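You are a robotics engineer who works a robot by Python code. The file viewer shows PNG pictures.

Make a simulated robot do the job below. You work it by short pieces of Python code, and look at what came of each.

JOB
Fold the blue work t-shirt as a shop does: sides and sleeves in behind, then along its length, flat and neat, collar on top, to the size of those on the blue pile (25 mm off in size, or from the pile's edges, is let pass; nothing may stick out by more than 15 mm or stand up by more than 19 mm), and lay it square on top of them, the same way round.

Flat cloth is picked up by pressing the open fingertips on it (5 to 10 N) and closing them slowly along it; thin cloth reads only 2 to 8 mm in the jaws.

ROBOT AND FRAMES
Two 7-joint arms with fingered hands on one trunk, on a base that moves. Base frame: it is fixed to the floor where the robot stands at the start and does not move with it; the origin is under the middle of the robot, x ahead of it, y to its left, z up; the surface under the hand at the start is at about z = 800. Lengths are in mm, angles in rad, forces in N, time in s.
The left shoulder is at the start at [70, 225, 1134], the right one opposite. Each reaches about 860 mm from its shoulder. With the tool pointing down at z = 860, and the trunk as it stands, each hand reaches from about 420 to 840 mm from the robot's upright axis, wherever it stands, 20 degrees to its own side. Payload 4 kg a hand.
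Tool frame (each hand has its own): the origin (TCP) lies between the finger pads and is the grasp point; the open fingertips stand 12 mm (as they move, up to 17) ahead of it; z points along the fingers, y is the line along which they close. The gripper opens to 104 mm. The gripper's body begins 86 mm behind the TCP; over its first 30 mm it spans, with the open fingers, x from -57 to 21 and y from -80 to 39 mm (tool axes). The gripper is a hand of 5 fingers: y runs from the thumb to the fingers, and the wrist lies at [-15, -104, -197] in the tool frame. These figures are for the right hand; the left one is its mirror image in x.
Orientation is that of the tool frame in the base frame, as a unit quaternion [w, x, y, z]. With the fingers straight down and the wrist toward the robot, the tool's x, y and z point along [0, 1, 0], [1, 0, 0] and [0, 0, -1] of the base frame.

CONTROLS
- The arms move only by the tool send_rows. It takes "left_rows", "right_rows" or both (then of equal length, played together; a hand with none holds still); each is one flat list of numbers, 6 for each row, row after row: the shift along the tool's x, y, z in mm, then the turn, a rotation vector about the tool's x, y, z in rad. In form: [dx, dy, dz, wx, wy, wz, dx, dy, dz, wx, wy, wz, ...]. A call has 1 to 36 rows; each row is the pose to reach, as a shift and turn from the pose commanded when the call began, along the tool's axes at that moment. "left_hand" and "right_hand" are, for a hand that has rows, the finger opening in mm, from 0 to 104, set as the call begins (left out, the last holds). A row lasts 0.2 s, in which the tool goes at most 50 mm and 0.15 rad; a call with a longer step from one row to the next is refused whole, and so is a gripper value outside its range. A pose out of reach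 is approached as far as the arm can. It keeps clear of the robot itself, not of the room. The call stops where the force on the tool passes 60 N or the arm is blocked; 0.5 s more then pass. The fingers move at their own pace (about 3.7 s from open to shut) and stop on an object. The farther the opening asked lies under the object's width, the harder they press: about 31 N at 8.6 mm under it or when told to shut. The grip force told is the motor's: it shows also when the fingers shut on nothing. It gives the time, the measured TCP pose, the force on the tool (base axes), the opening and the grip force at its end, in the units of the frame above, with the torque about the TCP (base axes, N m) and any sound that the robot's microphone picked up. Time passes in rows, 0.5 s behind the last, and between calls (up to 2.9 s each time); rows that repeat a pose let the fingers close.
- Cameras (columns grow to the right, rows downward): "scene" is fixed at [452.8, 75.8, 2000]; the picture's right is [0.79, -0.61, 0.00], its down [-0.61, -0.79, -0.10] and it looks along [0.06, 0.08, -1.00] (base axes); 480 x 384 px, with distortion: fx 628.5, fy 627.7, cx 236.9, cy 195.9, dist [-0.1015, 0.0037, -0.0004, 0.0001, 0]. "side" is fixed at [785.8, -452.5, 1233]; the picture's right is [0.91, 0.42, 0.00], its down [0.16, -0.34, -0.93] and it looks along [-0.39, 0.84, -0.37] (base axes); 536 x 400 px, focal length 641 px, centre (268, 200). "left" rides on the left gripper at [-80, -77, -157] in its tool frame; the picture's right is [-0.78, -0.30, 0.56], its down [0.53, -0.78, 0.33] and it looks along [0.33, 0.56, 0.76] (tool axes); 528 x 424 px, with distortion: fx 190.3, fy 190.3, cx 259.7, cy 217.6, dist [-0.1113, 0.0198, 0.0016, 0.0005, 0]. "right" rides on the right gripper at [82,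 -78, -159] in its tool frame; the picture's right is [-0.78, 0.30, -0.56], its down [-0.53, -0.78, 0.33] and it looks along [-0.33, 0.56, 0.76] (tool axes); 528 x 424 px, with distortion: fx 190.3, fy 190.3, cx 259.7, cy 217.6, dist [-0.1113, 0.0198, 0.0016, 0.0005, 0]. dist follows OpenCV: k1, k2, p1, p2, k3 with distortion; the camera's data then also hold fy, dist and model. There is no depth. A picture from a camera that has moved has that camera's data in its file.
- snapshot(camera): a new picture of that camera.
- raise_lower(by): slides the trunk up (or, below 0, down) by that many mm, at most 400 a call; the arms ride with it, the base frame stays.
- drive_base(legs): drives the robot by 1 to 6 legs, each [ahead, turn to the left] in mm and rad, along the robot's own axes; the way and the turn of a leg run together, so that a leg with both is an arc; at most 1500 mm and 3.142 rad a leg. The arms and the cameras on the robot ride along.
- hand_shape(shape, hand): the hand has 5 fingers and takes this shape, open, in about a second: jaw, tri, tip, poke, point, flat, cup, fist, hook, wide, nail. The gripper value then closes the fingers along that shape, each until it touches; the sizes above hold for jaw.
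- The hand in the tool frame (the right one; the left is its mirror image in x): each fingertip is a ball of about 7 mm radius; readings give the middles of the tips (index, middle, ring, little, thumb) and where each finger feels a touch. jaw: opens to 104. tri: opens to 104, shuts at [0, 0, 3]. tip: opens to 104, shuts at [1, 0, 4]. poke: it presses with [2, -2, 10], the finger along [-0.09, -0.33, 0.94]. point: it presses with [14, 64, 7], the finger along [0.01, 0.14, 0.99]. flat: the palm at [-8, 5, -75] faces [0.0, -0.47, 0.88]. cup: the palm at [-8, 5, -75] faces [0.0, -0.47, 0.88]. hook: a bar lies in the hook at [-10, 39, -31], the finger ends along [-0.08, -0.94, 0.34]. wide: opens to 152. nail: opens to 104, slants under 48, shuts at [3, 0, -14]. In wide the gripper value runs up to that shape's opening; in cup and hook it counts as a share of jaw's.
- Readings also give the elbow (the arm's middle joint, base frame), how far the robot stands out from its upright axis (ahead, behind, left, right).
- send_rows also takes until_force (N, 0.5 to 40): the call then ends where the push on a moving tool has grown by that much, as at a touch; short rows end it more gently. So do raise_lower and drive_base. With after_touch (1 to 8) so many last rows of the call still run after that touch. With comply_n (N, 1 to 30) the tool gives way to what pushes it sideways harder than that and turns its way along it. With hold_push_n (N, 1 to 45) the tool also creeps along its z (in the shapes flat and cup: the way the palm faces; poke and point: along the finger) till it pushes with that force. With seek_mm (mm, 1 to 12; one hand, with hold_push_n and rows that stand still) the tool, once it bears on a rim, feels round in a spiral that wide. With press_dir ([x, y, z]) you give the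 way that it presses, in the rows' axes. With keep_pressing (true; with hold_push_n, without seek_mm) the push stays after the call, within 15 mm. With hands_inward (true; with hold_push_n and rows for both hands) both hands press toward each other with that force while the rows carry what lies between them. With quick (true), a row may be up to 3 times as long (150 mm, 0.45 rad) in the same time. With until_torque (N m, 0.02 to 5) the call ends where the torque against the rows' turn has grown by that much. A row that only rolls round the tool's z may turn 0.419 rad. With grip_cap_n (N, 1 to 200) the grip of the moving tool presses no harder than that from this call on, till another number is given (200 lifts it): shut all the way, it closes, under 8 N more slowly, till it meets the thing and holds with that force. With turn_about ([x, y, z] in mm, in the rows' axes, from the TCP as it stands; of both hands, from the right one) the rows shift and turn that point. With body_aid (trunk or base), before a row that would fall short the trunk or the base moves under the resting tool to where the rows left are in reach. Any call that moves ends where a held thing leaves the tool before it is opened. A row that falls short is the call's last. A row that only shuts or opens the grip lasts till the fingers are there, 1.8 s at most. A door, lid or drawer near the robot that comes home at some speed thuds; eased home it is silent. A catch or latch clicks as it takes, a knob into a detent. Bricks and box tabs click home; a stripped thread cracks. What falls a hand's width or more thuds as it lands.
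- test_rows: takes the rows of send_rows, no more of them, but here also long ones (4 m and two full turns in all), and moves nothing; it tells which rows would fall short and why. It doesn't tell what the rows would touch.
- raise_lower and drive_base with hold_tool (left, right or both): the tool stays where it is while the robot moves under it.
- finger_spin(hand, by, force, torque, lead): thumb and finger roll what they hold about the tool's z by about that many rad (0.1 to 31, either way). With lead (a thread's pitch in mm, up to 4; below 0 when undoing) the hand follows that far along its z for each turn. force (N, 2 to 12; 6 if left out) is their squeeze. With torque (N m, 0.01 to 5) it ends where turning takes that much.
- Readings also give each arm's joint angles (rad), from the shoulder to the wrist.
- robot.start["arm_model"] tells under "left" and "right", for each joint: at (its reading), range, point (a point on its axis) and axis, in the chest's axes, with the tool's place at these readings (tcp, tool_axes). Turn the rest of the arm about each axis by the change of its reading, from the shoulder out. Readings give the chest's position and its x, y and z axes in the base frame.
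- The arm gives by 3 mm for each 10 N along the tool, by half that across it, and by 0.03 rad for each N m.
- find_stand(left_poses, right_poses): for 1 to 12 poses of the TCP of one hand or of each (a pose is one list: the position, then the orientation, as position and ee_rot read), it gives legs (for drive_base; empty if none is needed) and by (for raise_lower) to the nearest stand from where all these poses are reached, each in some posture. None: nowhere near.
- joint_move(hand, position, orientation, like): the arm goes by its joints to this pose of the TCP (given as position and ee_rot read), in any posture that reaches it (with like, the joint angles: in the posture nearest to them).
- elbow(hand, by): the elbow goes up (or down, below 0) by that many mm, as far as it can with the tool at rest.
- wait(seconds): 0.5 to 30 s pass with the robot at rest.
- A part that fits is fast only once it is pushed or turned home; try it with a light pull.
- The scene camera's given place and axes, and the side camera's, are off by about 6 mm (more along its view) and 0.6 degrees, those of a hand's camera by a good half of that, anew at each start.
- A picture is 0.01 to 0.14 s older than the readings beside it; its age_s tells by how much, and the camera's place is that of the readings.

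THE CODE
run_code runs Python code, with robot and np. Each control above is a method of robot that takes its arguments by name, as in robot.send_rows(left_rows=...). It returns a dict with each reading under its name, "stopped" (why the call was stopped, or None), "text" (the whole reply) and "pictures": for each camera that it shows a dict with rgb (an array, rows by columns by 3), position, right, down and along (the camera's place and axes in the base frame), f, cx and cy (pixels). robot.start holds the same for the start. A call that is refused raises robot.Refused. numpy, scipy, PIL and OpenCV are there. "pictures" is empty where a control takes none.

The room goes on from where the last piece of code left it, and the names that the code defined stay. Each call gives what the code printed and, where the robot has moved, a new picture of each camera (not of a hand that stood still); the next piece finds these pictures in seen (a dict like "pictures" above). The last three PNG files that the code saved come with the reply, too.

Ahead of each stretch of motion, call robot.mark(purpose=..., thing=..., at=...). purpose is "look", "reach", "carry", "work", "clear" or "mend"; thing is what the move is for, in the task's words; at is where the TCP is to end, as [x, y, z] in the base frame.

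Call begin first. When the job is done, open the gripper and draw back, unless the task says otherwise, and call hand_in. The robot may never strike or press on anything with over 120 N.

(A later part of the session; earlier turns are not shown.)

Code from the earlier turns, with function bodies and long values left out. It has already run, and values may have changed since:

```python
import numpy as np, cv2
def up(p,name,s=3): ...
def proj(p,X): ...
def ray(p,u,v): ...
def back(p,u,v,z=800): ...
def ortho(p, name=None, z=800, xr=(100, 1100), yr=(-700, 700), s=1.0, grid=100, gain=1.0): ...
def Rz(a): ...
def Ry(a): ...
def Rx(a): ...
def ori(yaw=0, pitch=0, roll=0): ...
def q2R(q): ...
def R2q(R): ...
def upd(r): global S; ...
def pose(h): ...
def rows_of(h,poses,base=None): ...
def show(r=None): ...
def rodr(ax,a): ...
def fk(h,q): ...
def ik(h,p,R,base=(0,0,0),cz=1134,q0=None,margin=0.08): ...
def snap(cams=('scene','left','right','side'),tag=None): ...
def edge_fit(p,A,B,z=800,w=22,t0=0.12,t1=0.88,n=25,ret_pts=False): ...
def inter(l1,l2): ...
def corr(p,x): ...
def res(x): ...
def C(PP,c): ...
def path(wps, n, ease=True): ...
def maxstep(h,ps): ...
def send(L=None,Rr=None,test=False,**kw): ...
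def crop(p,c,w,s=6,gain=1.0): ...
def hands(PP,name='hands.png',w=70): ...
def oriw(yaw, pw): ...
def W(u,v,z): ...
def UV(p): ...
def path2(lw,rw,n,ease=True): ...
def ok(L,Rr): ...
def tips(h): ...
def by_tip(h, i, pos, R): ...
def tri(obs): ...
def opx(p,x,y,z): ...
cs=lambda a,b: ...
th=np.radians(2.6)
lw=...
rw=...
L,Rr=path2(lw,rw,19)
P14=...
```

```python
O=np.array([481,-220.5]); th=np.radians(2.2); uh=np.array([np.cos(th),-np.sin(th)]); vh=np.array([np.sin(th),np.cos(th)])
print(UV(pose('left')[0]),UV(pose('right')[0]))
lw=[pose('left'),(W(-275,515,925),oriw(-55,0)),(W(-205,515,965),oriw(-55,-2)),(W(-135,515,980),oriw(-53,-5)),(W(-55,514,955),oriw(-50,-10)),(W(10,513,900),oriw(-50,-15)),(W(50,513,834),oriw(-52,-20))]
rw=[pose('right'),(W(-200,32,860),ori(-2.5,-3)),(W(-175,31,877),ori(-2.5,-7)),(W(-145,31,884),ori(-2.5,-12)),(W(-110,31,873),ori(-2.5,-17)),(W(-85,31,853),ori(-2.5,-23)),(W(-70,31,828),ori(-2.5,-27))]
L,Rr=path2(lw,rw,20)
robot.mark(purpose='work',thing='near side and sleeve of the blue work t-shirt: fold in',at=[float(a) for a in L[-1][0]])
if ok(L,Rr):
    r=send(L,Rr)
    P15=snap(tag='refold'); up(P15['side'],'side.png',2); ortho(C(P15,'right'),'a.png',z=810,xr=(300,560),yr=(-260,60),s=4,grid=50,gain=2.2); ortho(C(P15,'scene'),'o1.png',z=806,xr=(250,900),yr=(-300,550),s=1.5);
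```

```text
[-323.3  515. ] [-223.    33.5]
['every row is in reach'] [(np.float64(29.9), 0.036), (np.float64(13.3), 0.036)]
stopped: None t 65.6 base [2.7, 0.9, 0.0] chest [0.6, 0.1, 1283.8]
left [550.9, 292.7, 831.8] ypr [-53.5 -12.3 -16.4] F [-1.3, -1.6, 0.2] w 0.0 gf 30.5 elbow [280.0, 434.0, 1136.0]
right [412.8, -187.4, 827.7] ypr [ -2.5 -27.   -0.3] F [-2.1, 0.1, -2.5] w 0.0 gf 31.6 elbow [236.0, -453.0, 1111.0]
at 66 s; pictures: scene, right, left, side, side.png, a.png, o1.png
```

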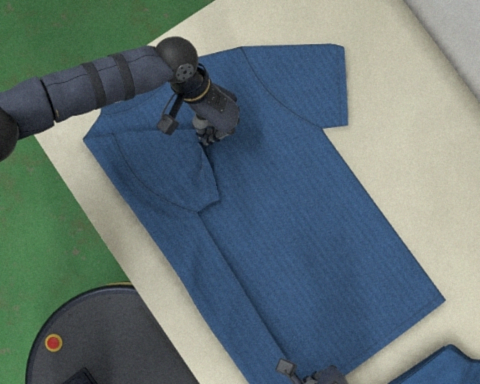

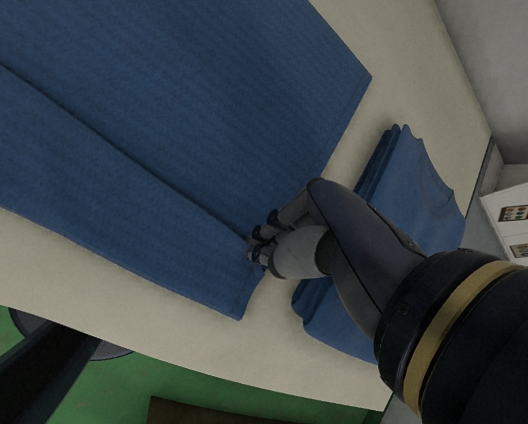

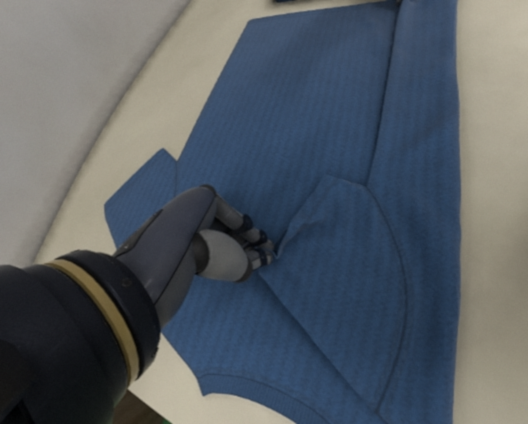

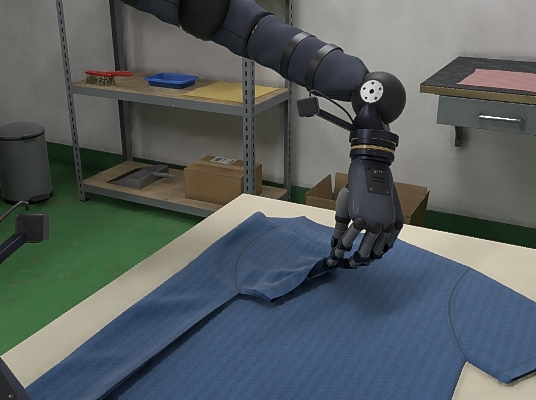

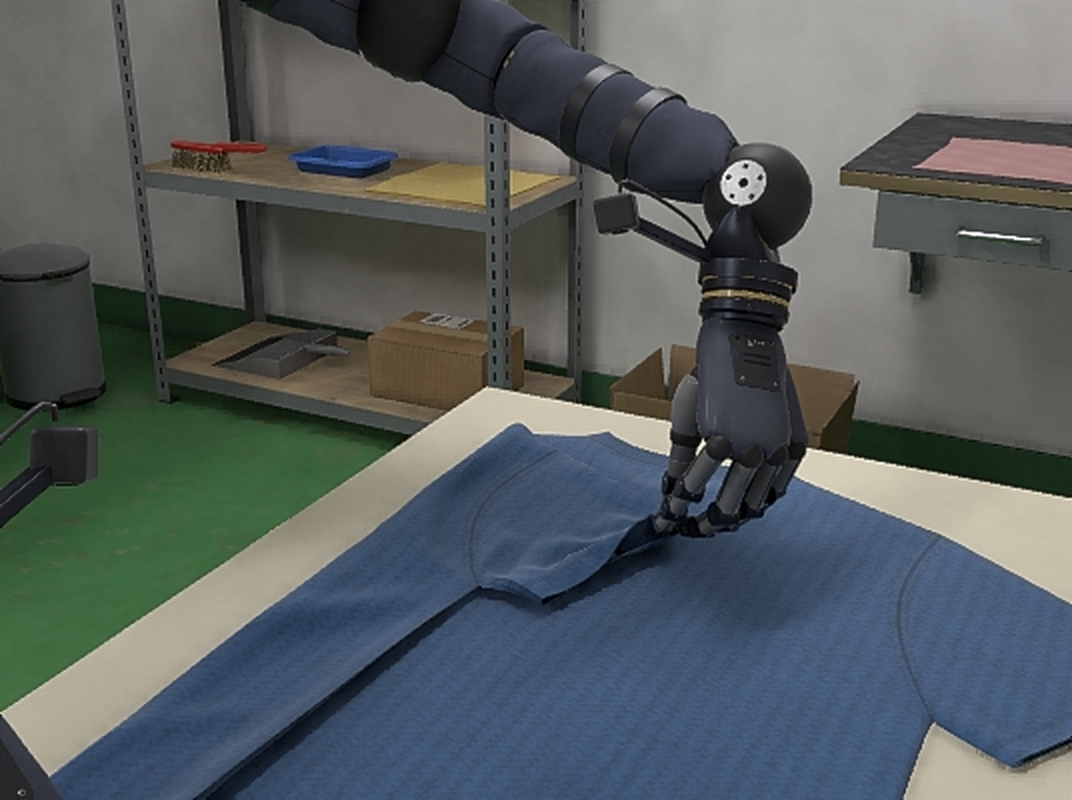

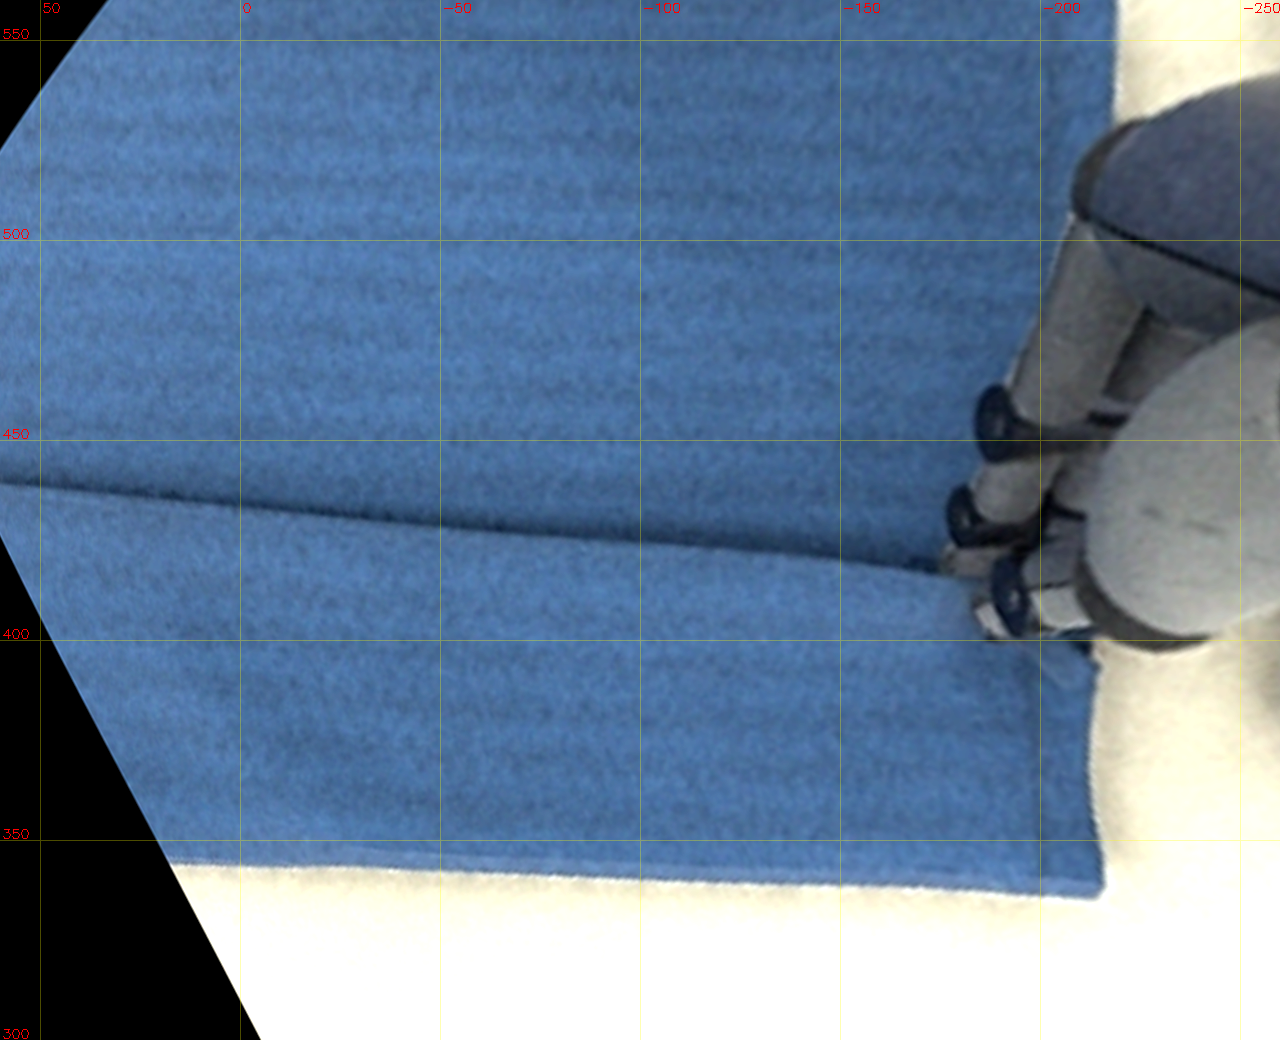

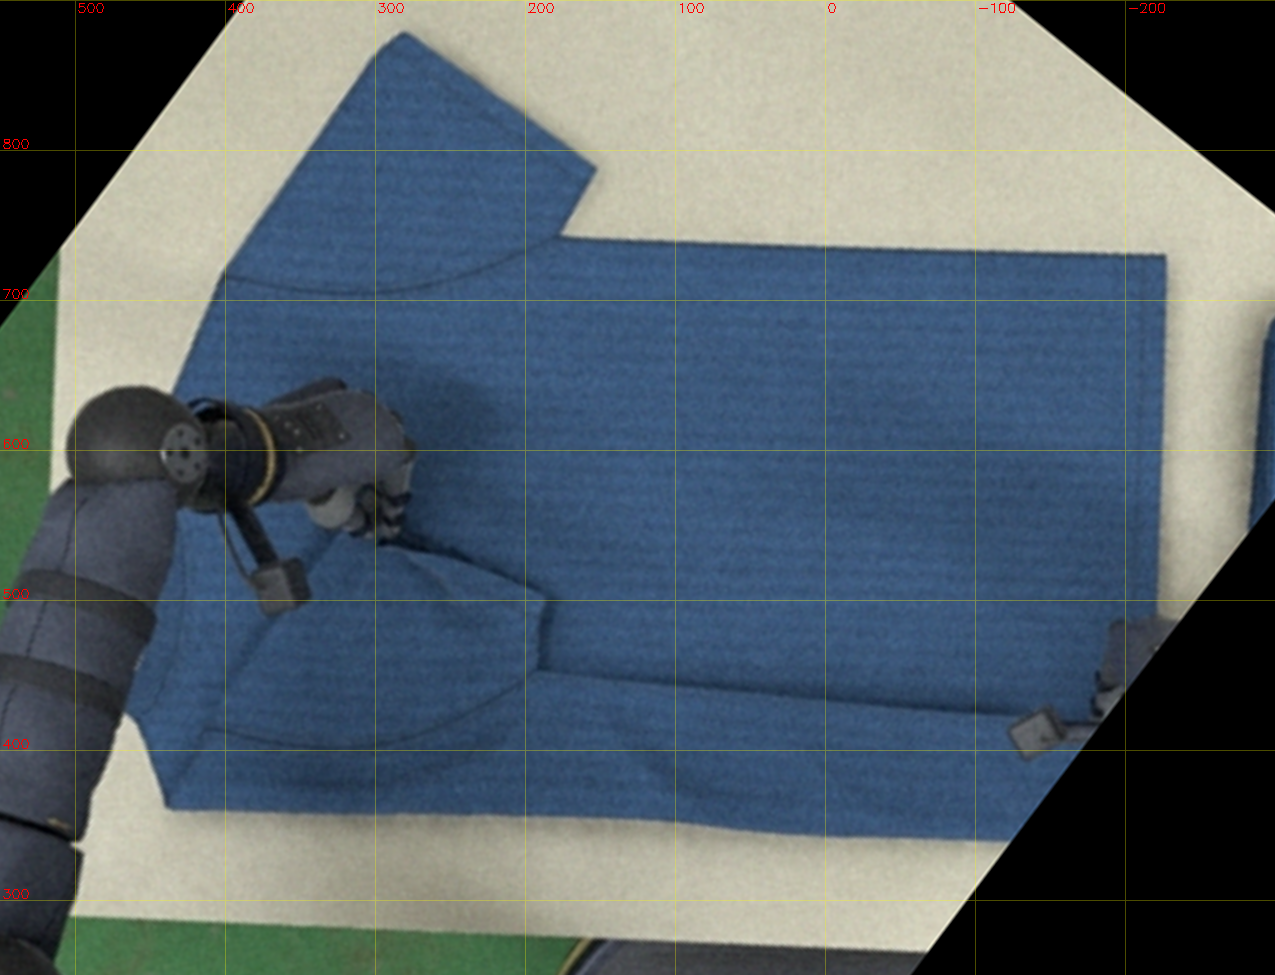

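```python
L=path([pose('left'),(W(66,514,827),oriw(-52,-20))],4); Rr=path([pose('right'),(W(-52,30,826),ori(-2.5,-27))],4)
r=send(L,Rr)
robot.mark(purpose='clear',thing='near side of the blue work t-shirt',at=[float(a) for a in W(85,514,870)])
lw=[pose('left'),(W(68,514,830),oriw(-52,-18)),(W(76,514,845),oriw(-52,-12)),(W(88,512,875),oriw(-52,-4))]
rw=[pose('right'),(W(-47,30,828),ori(-2.5,-24)),(W(-38,30,843),ori(-2.5,-17)),(W(-20,30,873),ori(-2.5,-8))]
L,Rr=path2(lw,rw,7)
L=[pose('left')]*2+L; Rr=[pose('right')]*2+Rr
r=send(L,Rr,left_hand=28,right_hand=28)
P16=snap(tag='rel2'); up(P16['side'],'side.png',3); ortho(C(P16,'right'),'a.png',z=810,xr=(300,560),yr=(-260,60),s=4,grid=50,gain=2.2); ortho(C(P16,'scene'),'o1.png',z=806,xr=(250,900),yr=(-300,550),s=1.5);
```

```text
stopped: None t 67.2 base [2.7, 0.9, 0.0] chest [0.3, 0.1, 1283.7]
left [566.5, 291.0, 827.6] ypr [-53.4 -12.5 -15.9] F [-1.6, -1.1, 1.1] w 0.0 gf 30.6 elbow [293.0, 417.0, 1134.0]
right [430.0, -188.8, 826.5] ypr [ -2.5 -27.   -0.3] F [-0.7, 1.7, -0.5] w 0.0 gf 31.0 elbow [243.0, -447.0, 1110.0]
stopped: None t 70.2 base [2.7, 0.9, 0.0] chest [0.2, 0.1, 1284.5]
left [588.2, 289.0, 875.2] ypr [-52.2  -2.4  -3.1] F [-1.1, -0.4, 0.2] w 27.5 gf 0.0 elbow [259.0, 462.0, 1152.0]
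right [462.2, -190.1, 872.5] ypr [-2.7 -8.2  0.4] F [-1.2, -0.2, -2.0] w 28.1 gf 0.0 elbow [228.0, -467.0, 1124.0]
at 70 s; pictures: scene, right, left, side, side.png, a.png, o1.png
```

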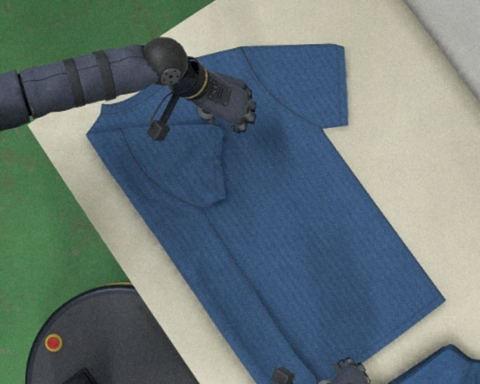

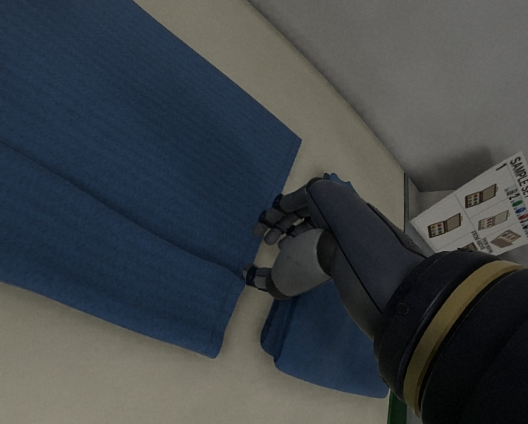

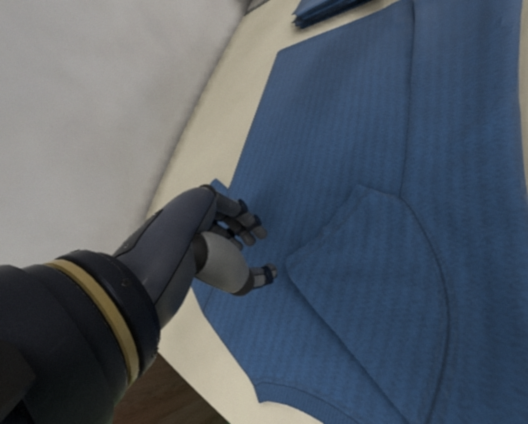

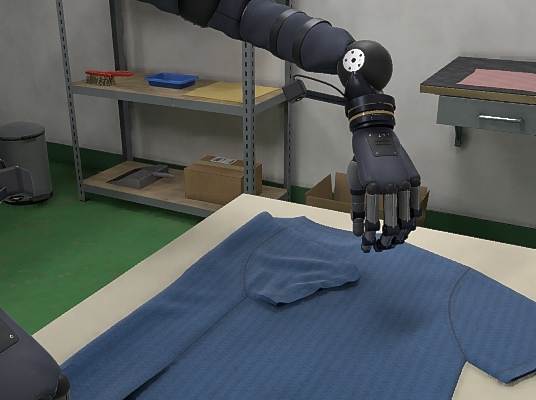

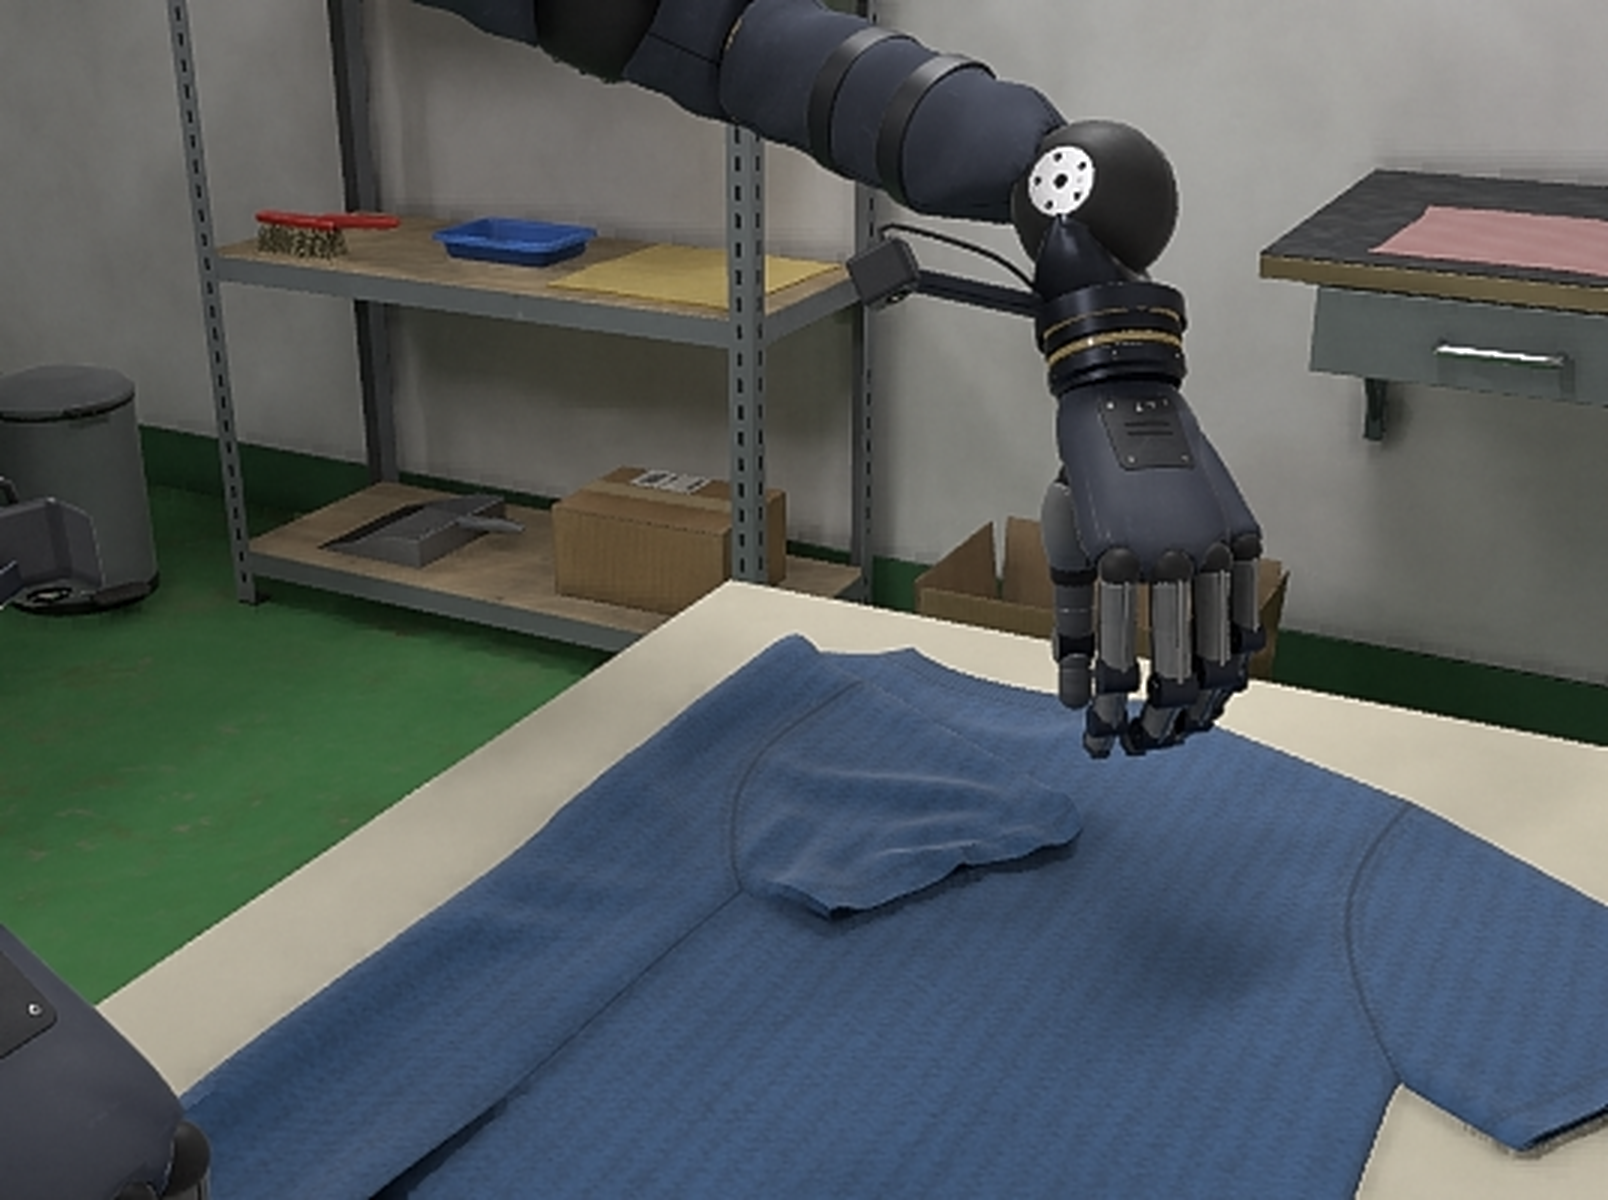

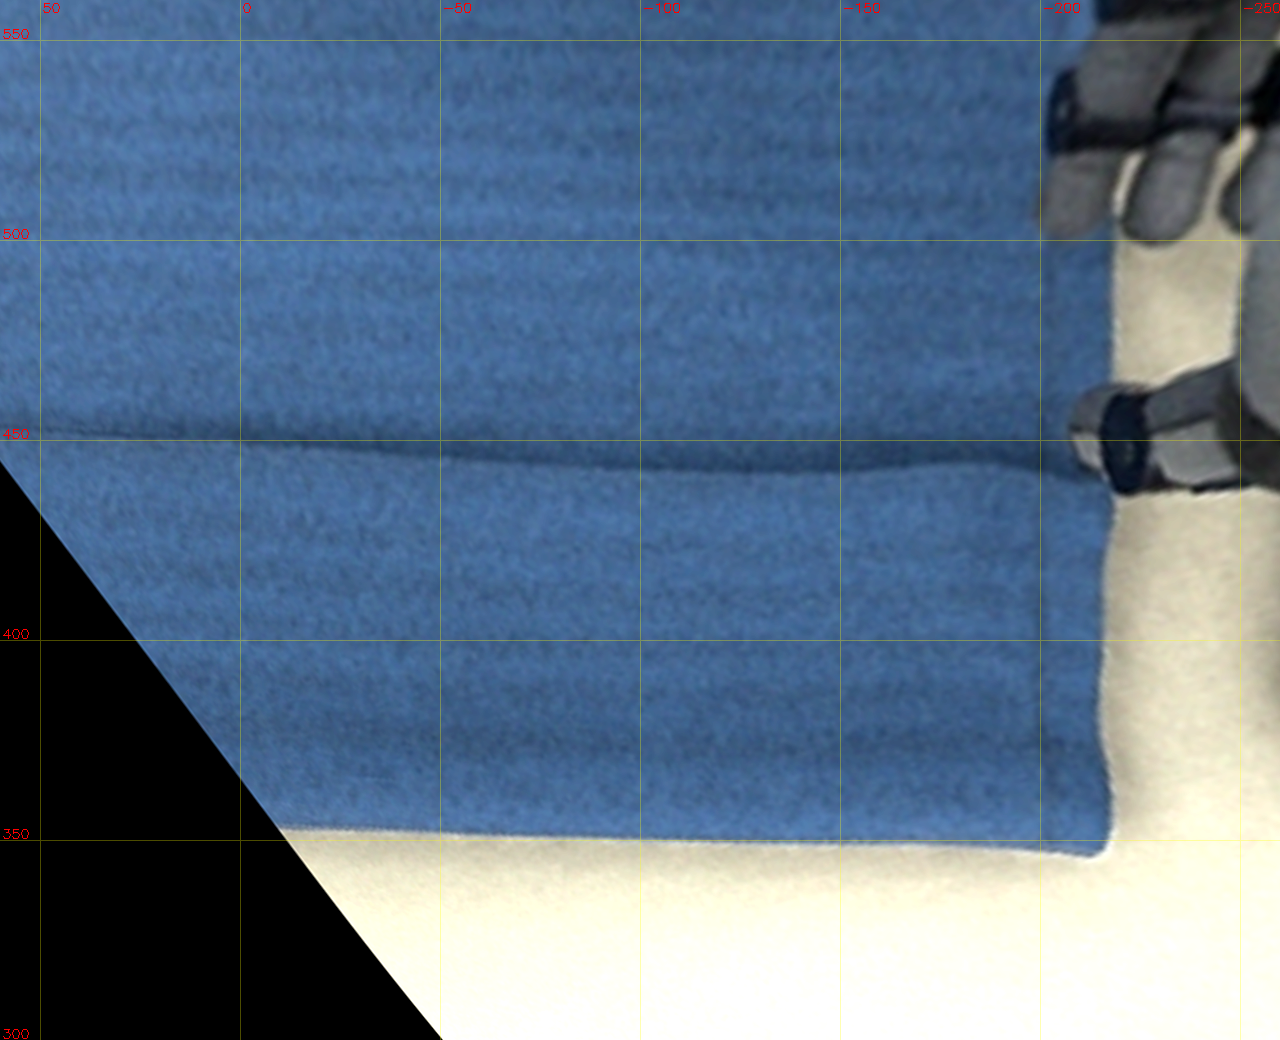

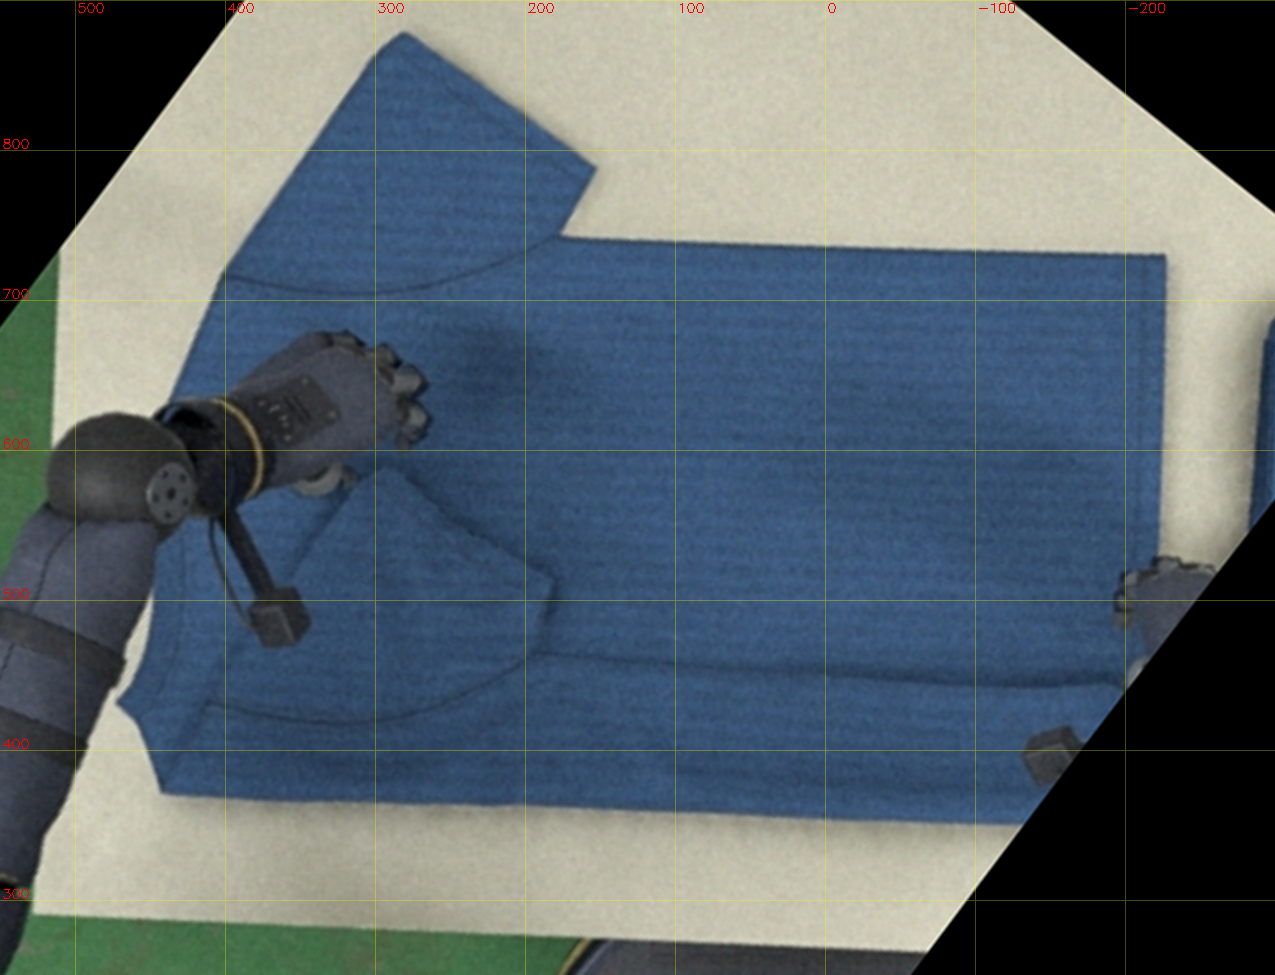

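```python
lf=C(P14,'left'); print(lf['position'])
for (u,v) in ((433,205),(450,135),(470,68),(497,2)):
    d=ray(lf,u,v); print([np.round(lf['position']+d*(yy-lf['position'][1])/d[1]) for yy in (-60,0,60)])
up(P14['left'],'left.png',2)
def slack(h,p,R,base,cz):
    Rb=Rz(base[2]); sh=np.array([base[0],base[1],cz])+Rb@np.array([69.8,225 if h=='left' else -225,0])
    w=np.array(p)+R@np.array([15 if h=='left' else -15,-104,-197]); return round(float(np.linalg.norm(w-sh)))
far=[('left',(845,270,813),ori(-35)),('right',(708,-200,813),ori(-2)),('left',(640,285,990),ori(0,10)),('left',(435,297,830),ori(20,25)),('right',(540,-190,828),ori(-2,25))]
lenf=[('left',(552,-200,815),ori(-92)),('right',(412,-195,815),ori(88)),('left',(565,100,1050),ori(-92)),('right',(425,105,1050),ori(88)),('left',(578,425,835),ori(-92)),('right',(438,430,835),ori(88))]
for base in ((110,70,0),(130,70,0),(130,100,0),(150,70,0)):
    for cz in (1134,1184,1234):
        print(base,cz,[slack(h,p,R,base,cz) for h,p,R in far],[slack(h,p,R,base,cz) for h,p,R in lenf])
```

```text
[  63.30837948  325.88849851 1031.37951338]
[array([-85., -60., 107.]), array([-62.,   0., 250.]), array([-39.,  60., 394.])]
[array([-64., -60., 541.]), array([-44.,   0., 617.]), array([-24.,  60., 693.])]
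[array([-60., -60., 710.]), array([-41.,   0., 760.]), array([-22.,  60., 810.])]
[array([-56., -60., 791.]), array([-38.,   0., 828.]), array([-19.,  60., 866.])]
(110, 70, 0) 1134 [603, 445, 325, 194, 254] [567, 308, 429, 321, 488, 560]
(110, 70, 0) 1184 [616, 462, 324, 239, 290] [579, 331, 419, 307, 501, 572]
(110, 70, 0) 1234 [632, 483, 331, 285, 330] [596, 360, 414, 300, 519, 587]
(130, 70, 0) 1134 [584, 426, 305, 186, 240] [553, 293, 410, 305, 472, 551]
(130, 70, 0) 1184 [596, 443, 304, 233, 278] [566, 317, 400, 290, 485, 562]
(130, 70, 0) 1234 [613, 465, 311, 280, 319] [583, 347, 395, 283, 503, 578]
(130, 100, 0) 1134 [582, 431, 306, 196, 247] [575, 309, 418, 291, 457, 525]
(130, 100, 0) 1184 [595, 448, 305, 240, 284] [587, 332, 408, 275, 471, 537]
(130, 100, 0) 1234 [611, 470, 312, 287, 325] [604, 360, 403, 268, 490, 553]
(150, 70, 0) 1134 [564, 407, 285, 180, 227] [540, 278, 392, 290, 455, 542]
(150, 70, 0) 1184 [577, 425, 284, 228, 267] [553, 303, 380, 274, 469, 554]
(150, 70, 0) 1234 [594, 448, 292, 276, 310] [571, 334, 375, 267, 487, 570]
at 70 s; pictures: left.png
```

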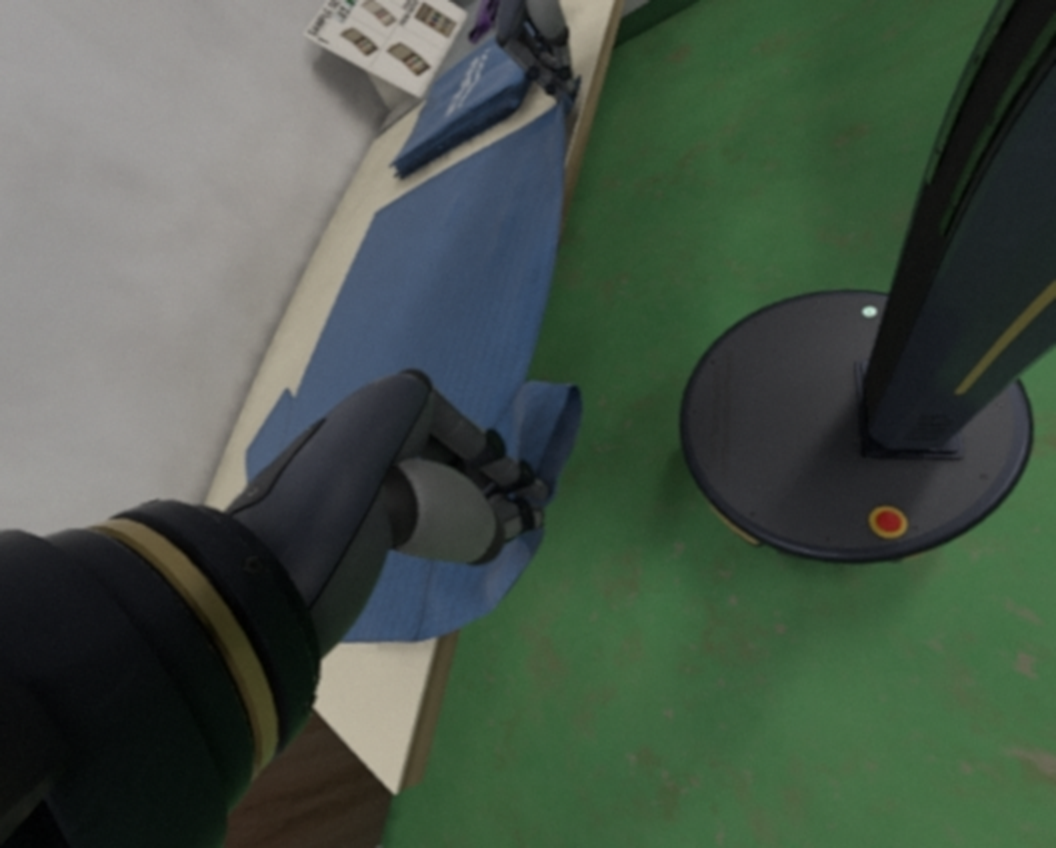

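```python
robot.mark(purpose='reach',thing='far sleeve and hem corner of the blue work t-shirt',at=[845,270,813])
r=upd(robot.drive_base(legs=[[0,0.43],[165,0],[0,-0.43]])); show(r)
L=path([pose('left'),((843,268,846),ori(-35))],7); Rr=path([pose('right'),((708,-200,846),ori(-2))],7)
if r['stopped'] is None and ok(L,Rr):
    r=send(L,Rr,left_hand=26,right_hand=26)
    P17=snap(tag='farpre'); print(tips('left'),tips('right'))
    ortho(C(P17,'left'),'a.png',z=803,xr=(700,920),yr=(120,400),s=4,grid=50,gain=1.5)
    ortho(C(P17,'right'),'b.png',z=803,xr=(600,800),yr=(-300,-40),s=4,grid=50,gain=2.0)
    ortho(C(P17,'scene'),'o1.png',z=803,xr=(250,950),yr=(-300,550),s=1.5);
```

```text
stopped: None t 74.8 base [146.6, 67.6, 0.001] chest [149.3, 69.0, 1284.5]
left [737.6, 357.0, 875.2] ypr [-52.2  -2.4  -3.1] F [-1.8, -0.1, 0.0] w 27.5 gf 0.2 elbow [409.0, 530.0, 1152.0]
right [611.0, -121.2, 872.9] ypr [-2.7 -8.3  0.5] F [-2.6, 0.0, 1.4] w 28.1 gf 0.0 elbow [377.0, -398.0, 1124.0]
['every row is in reach'] [(np.float64(25.1), 0.055), (np.float64(22.7), 0.026)]
stopped: None t 76.6 base [146.6, 67.6, 0.001] chest [149.5, 68.5, 1284.5]
left [843.4, 266.8, 846.0] ypr [-35.2  -0.3   0. ] F [0.2, -1.4, -0.7] w 25.8 gf 0.1 elbow [481.0, 424.0, 1131.0]
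right [708.0, -200.3, 845.4] ypr [-2.1  0.2  0. ] F [-3.5, 0.4, -1.6] w 26.4 gf 0.0 elbow [374.0, -403.0, 1129.0]
[[856.8 250.6 841.3]
 [866.3 264.4 842. ]
 [875.6 277.  846.2]
 [886.4 287.9 857.9]
 [825.7 278.5 842.8]] [[ 728.3 -194.8  841.1]
 [ 727.5 -211.6  841.9]
 [ 728.3 -227.9  845.5]
 [ 729.2 -244.2  857.7]
 [ 686.7 -199.5  842.1]]
at 77 s; pictures: scene, right, left, side, a.png, b.png, o1.png
```

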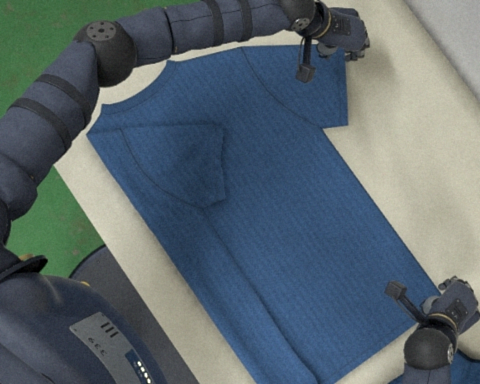

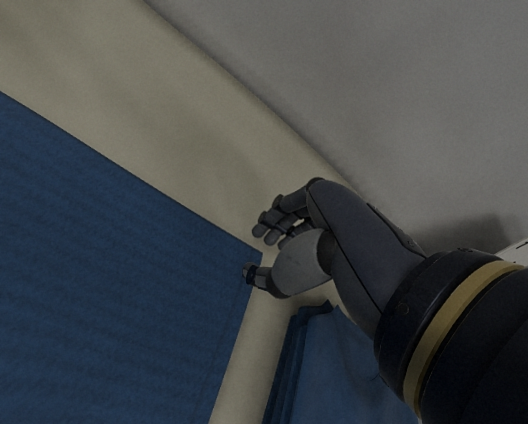

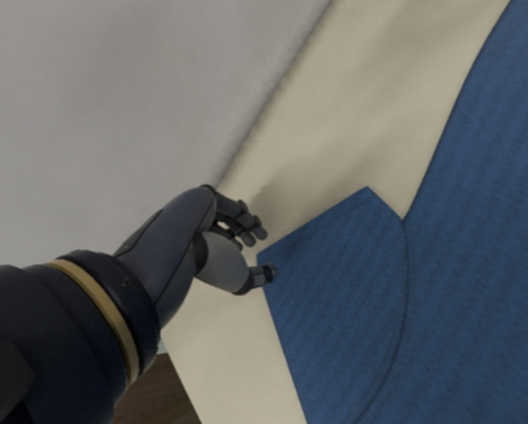

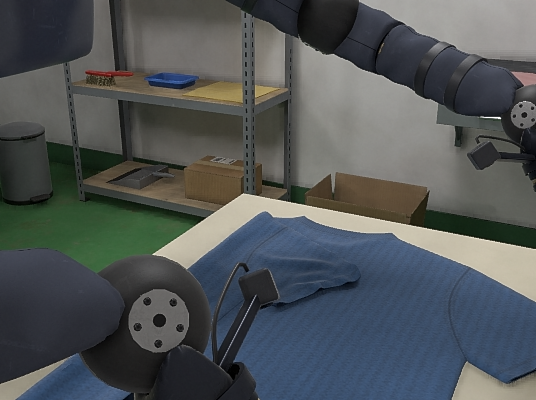

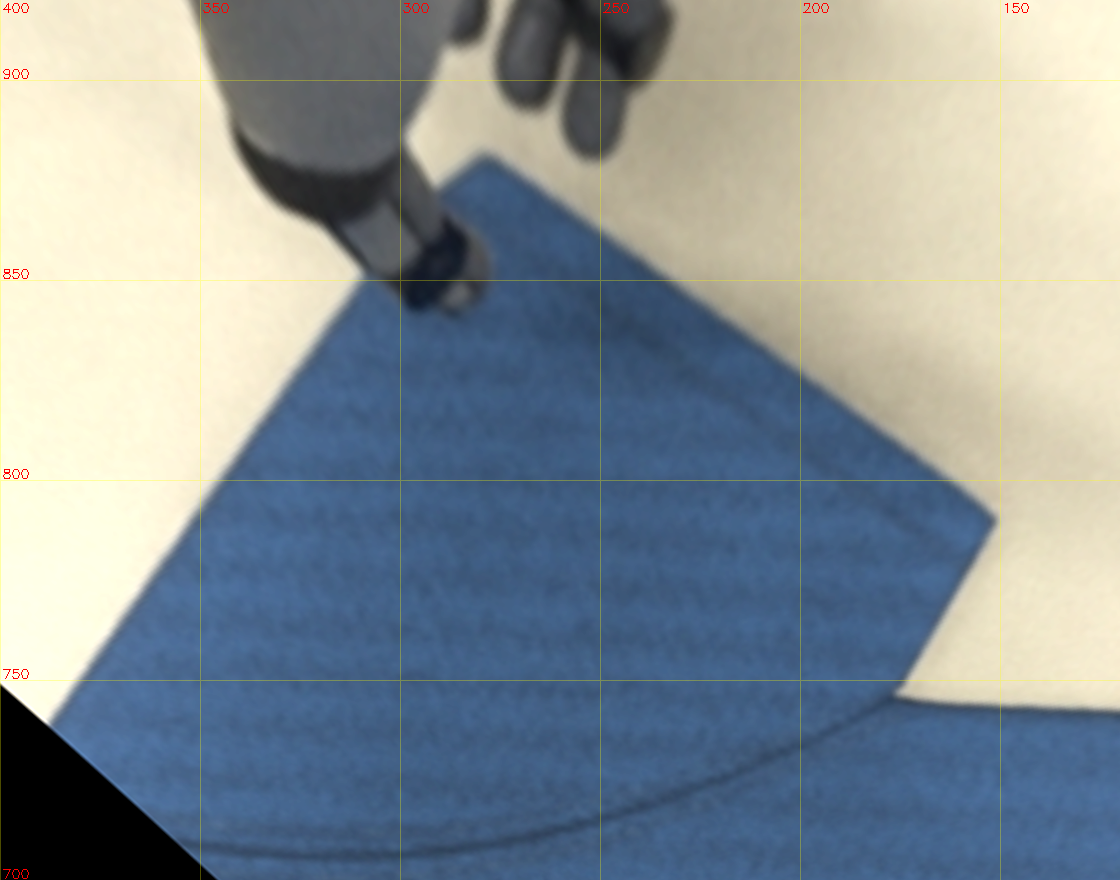

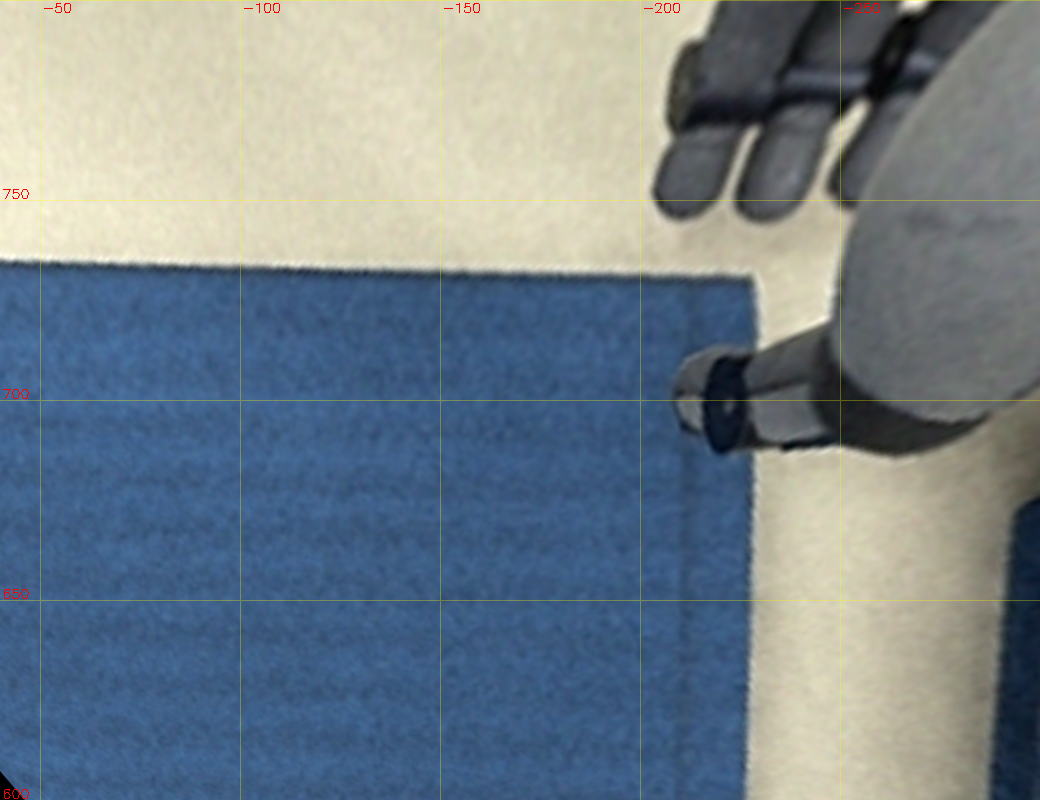

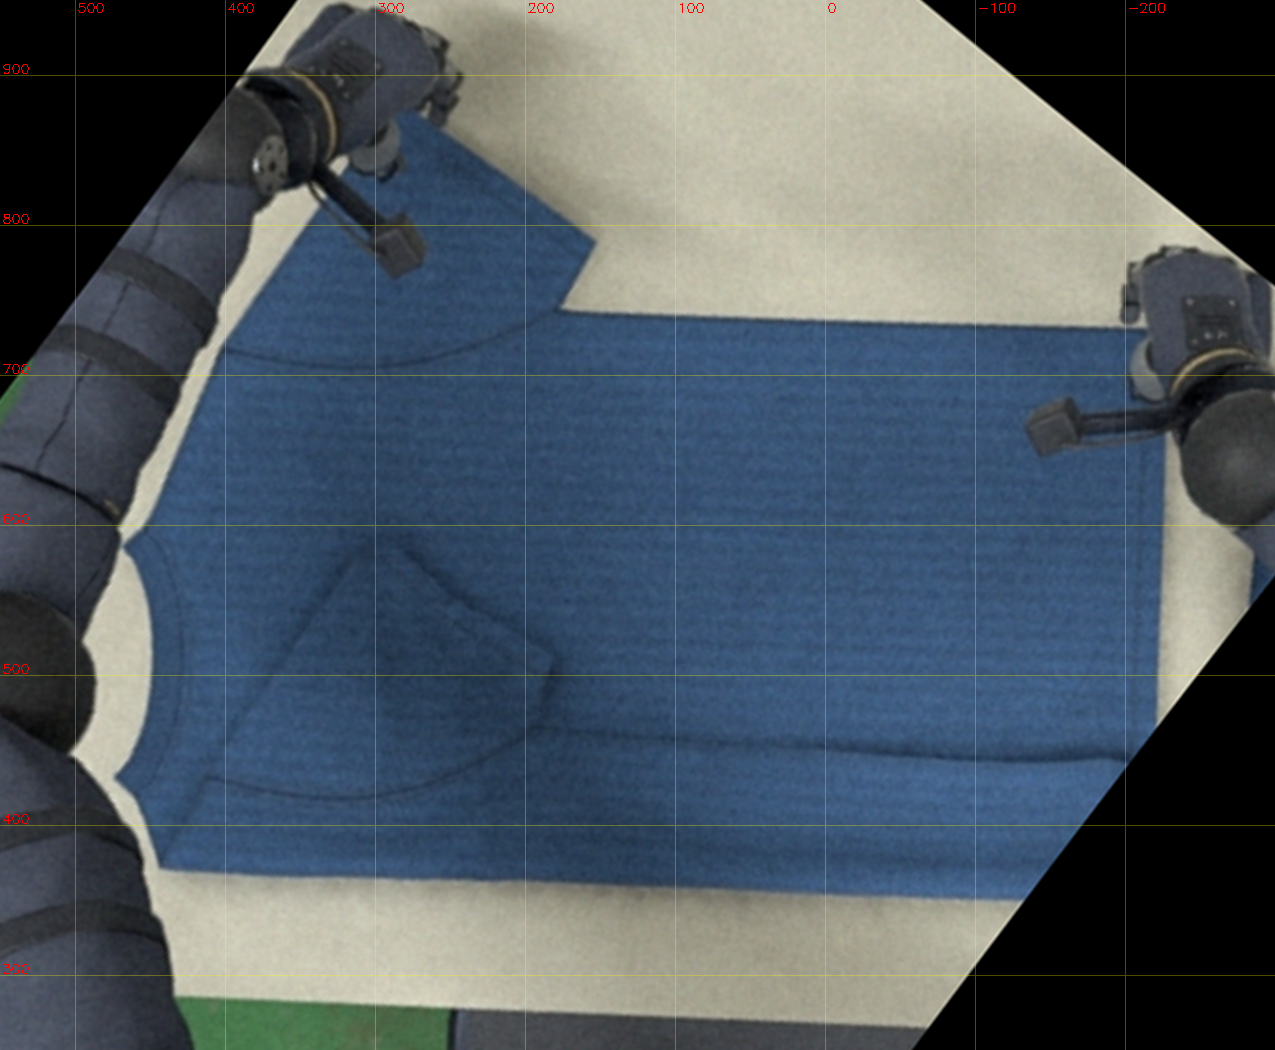

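```python
L=path([pose('left'),((843,268,817),ori(-35))],3); Rr=path([pose('right'),((708,-201,817),ori(-2))],3)
r=send(L,Rr)
r=upd(robot.send_rows(left_rows=[0]*6*4,right_rows=[0]*6*4,hold_push_n=6.5,keep_pressing=True)); show(r)
r=upd(robot.send_rows(left_rows=[0]*6*2,right_rows=[0]*6*2,left_hand=0,right_hand=0,hold_push_n=6.5)); show(r); print(r['left_fingertips'],r['right_fingertips'])
P18=snap(tag='farpinch'); hands(P18); ortho(C(P18,'scene'),'o1.png',z=804,xr=(250,950),yr=(-300,550),s=1.5);
```

```text
stopped: None t 77.8 base [146.6, 67.6, 0.001] chest [149.2, 68.7, 1284.4]
left [842.6, 269.0, 816.8] ypr [-34.7   0.3  -0. ] F [0.0, -0.8, -0.7] w 25.8 gf 0.1 elbow [480.0, 410.0, 1117.0]
right [708.1, -201.2, 817.4] ypr [-2.2  0.2  0. ] F [-1.0, -1.5, 0.3] w 26.4 gf 0.0 elbow [376.0, -396.0, 1120.0]
stopped: None t 78.7 base [146.6, 67.6, 0.001] chest [147.5, 68.7, 1284.6]
left [842.8, 268.2, 813.0] ypr [-34.7   0.7   0. ] F [0.1, -0.3, 6.9] w 26.1 gf 0.0 elbow [480.0, 405.0, 1115.0]
right [707.6, -200.1, 813.4] ypr [-2.1  0.2  0.1] F [-1.8, -1.7, 5.8] w 26.4 gf 0.0 elbow [376.0, -394.0, 1117.0]
stopped: None t 81.0 base [146.6, 67.6, 0.001] chest [146.6, 68.6, 1284.5]
left [842.3, 267.2, 813.5] ypr [-34.7   0.7   0. ] F [-0.7, -0.9, 6.0] w 0.0 gf 30.8 elbow [480.0, 405.0, 1115.0]
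right [707.4, -200.8, 813.9] ypr [-2.1  0.4 -0.1] F [-3.2, -1.6, 7.6] w 0.0 gf 30.8 elbow [376.0, -394.0, 1117.0]
[[-6.8, 5.4, 5.3], [9.2, 5.5, 4.1], [27.8, 0.3, 0.1], [43.1, 2.1, -12.1], [0.8, -6.6, 3.8]] [[6.6, -1.4, 1.8], [-11.2, 4.5, 4.6], [-27.1, -0.7, 1.3], [-42.6, 1.1, -11.9], [-1.3, -1.5, 0.6]]
at 81 s; pictures: scene, right, left, side, hands.png, o1.png
```

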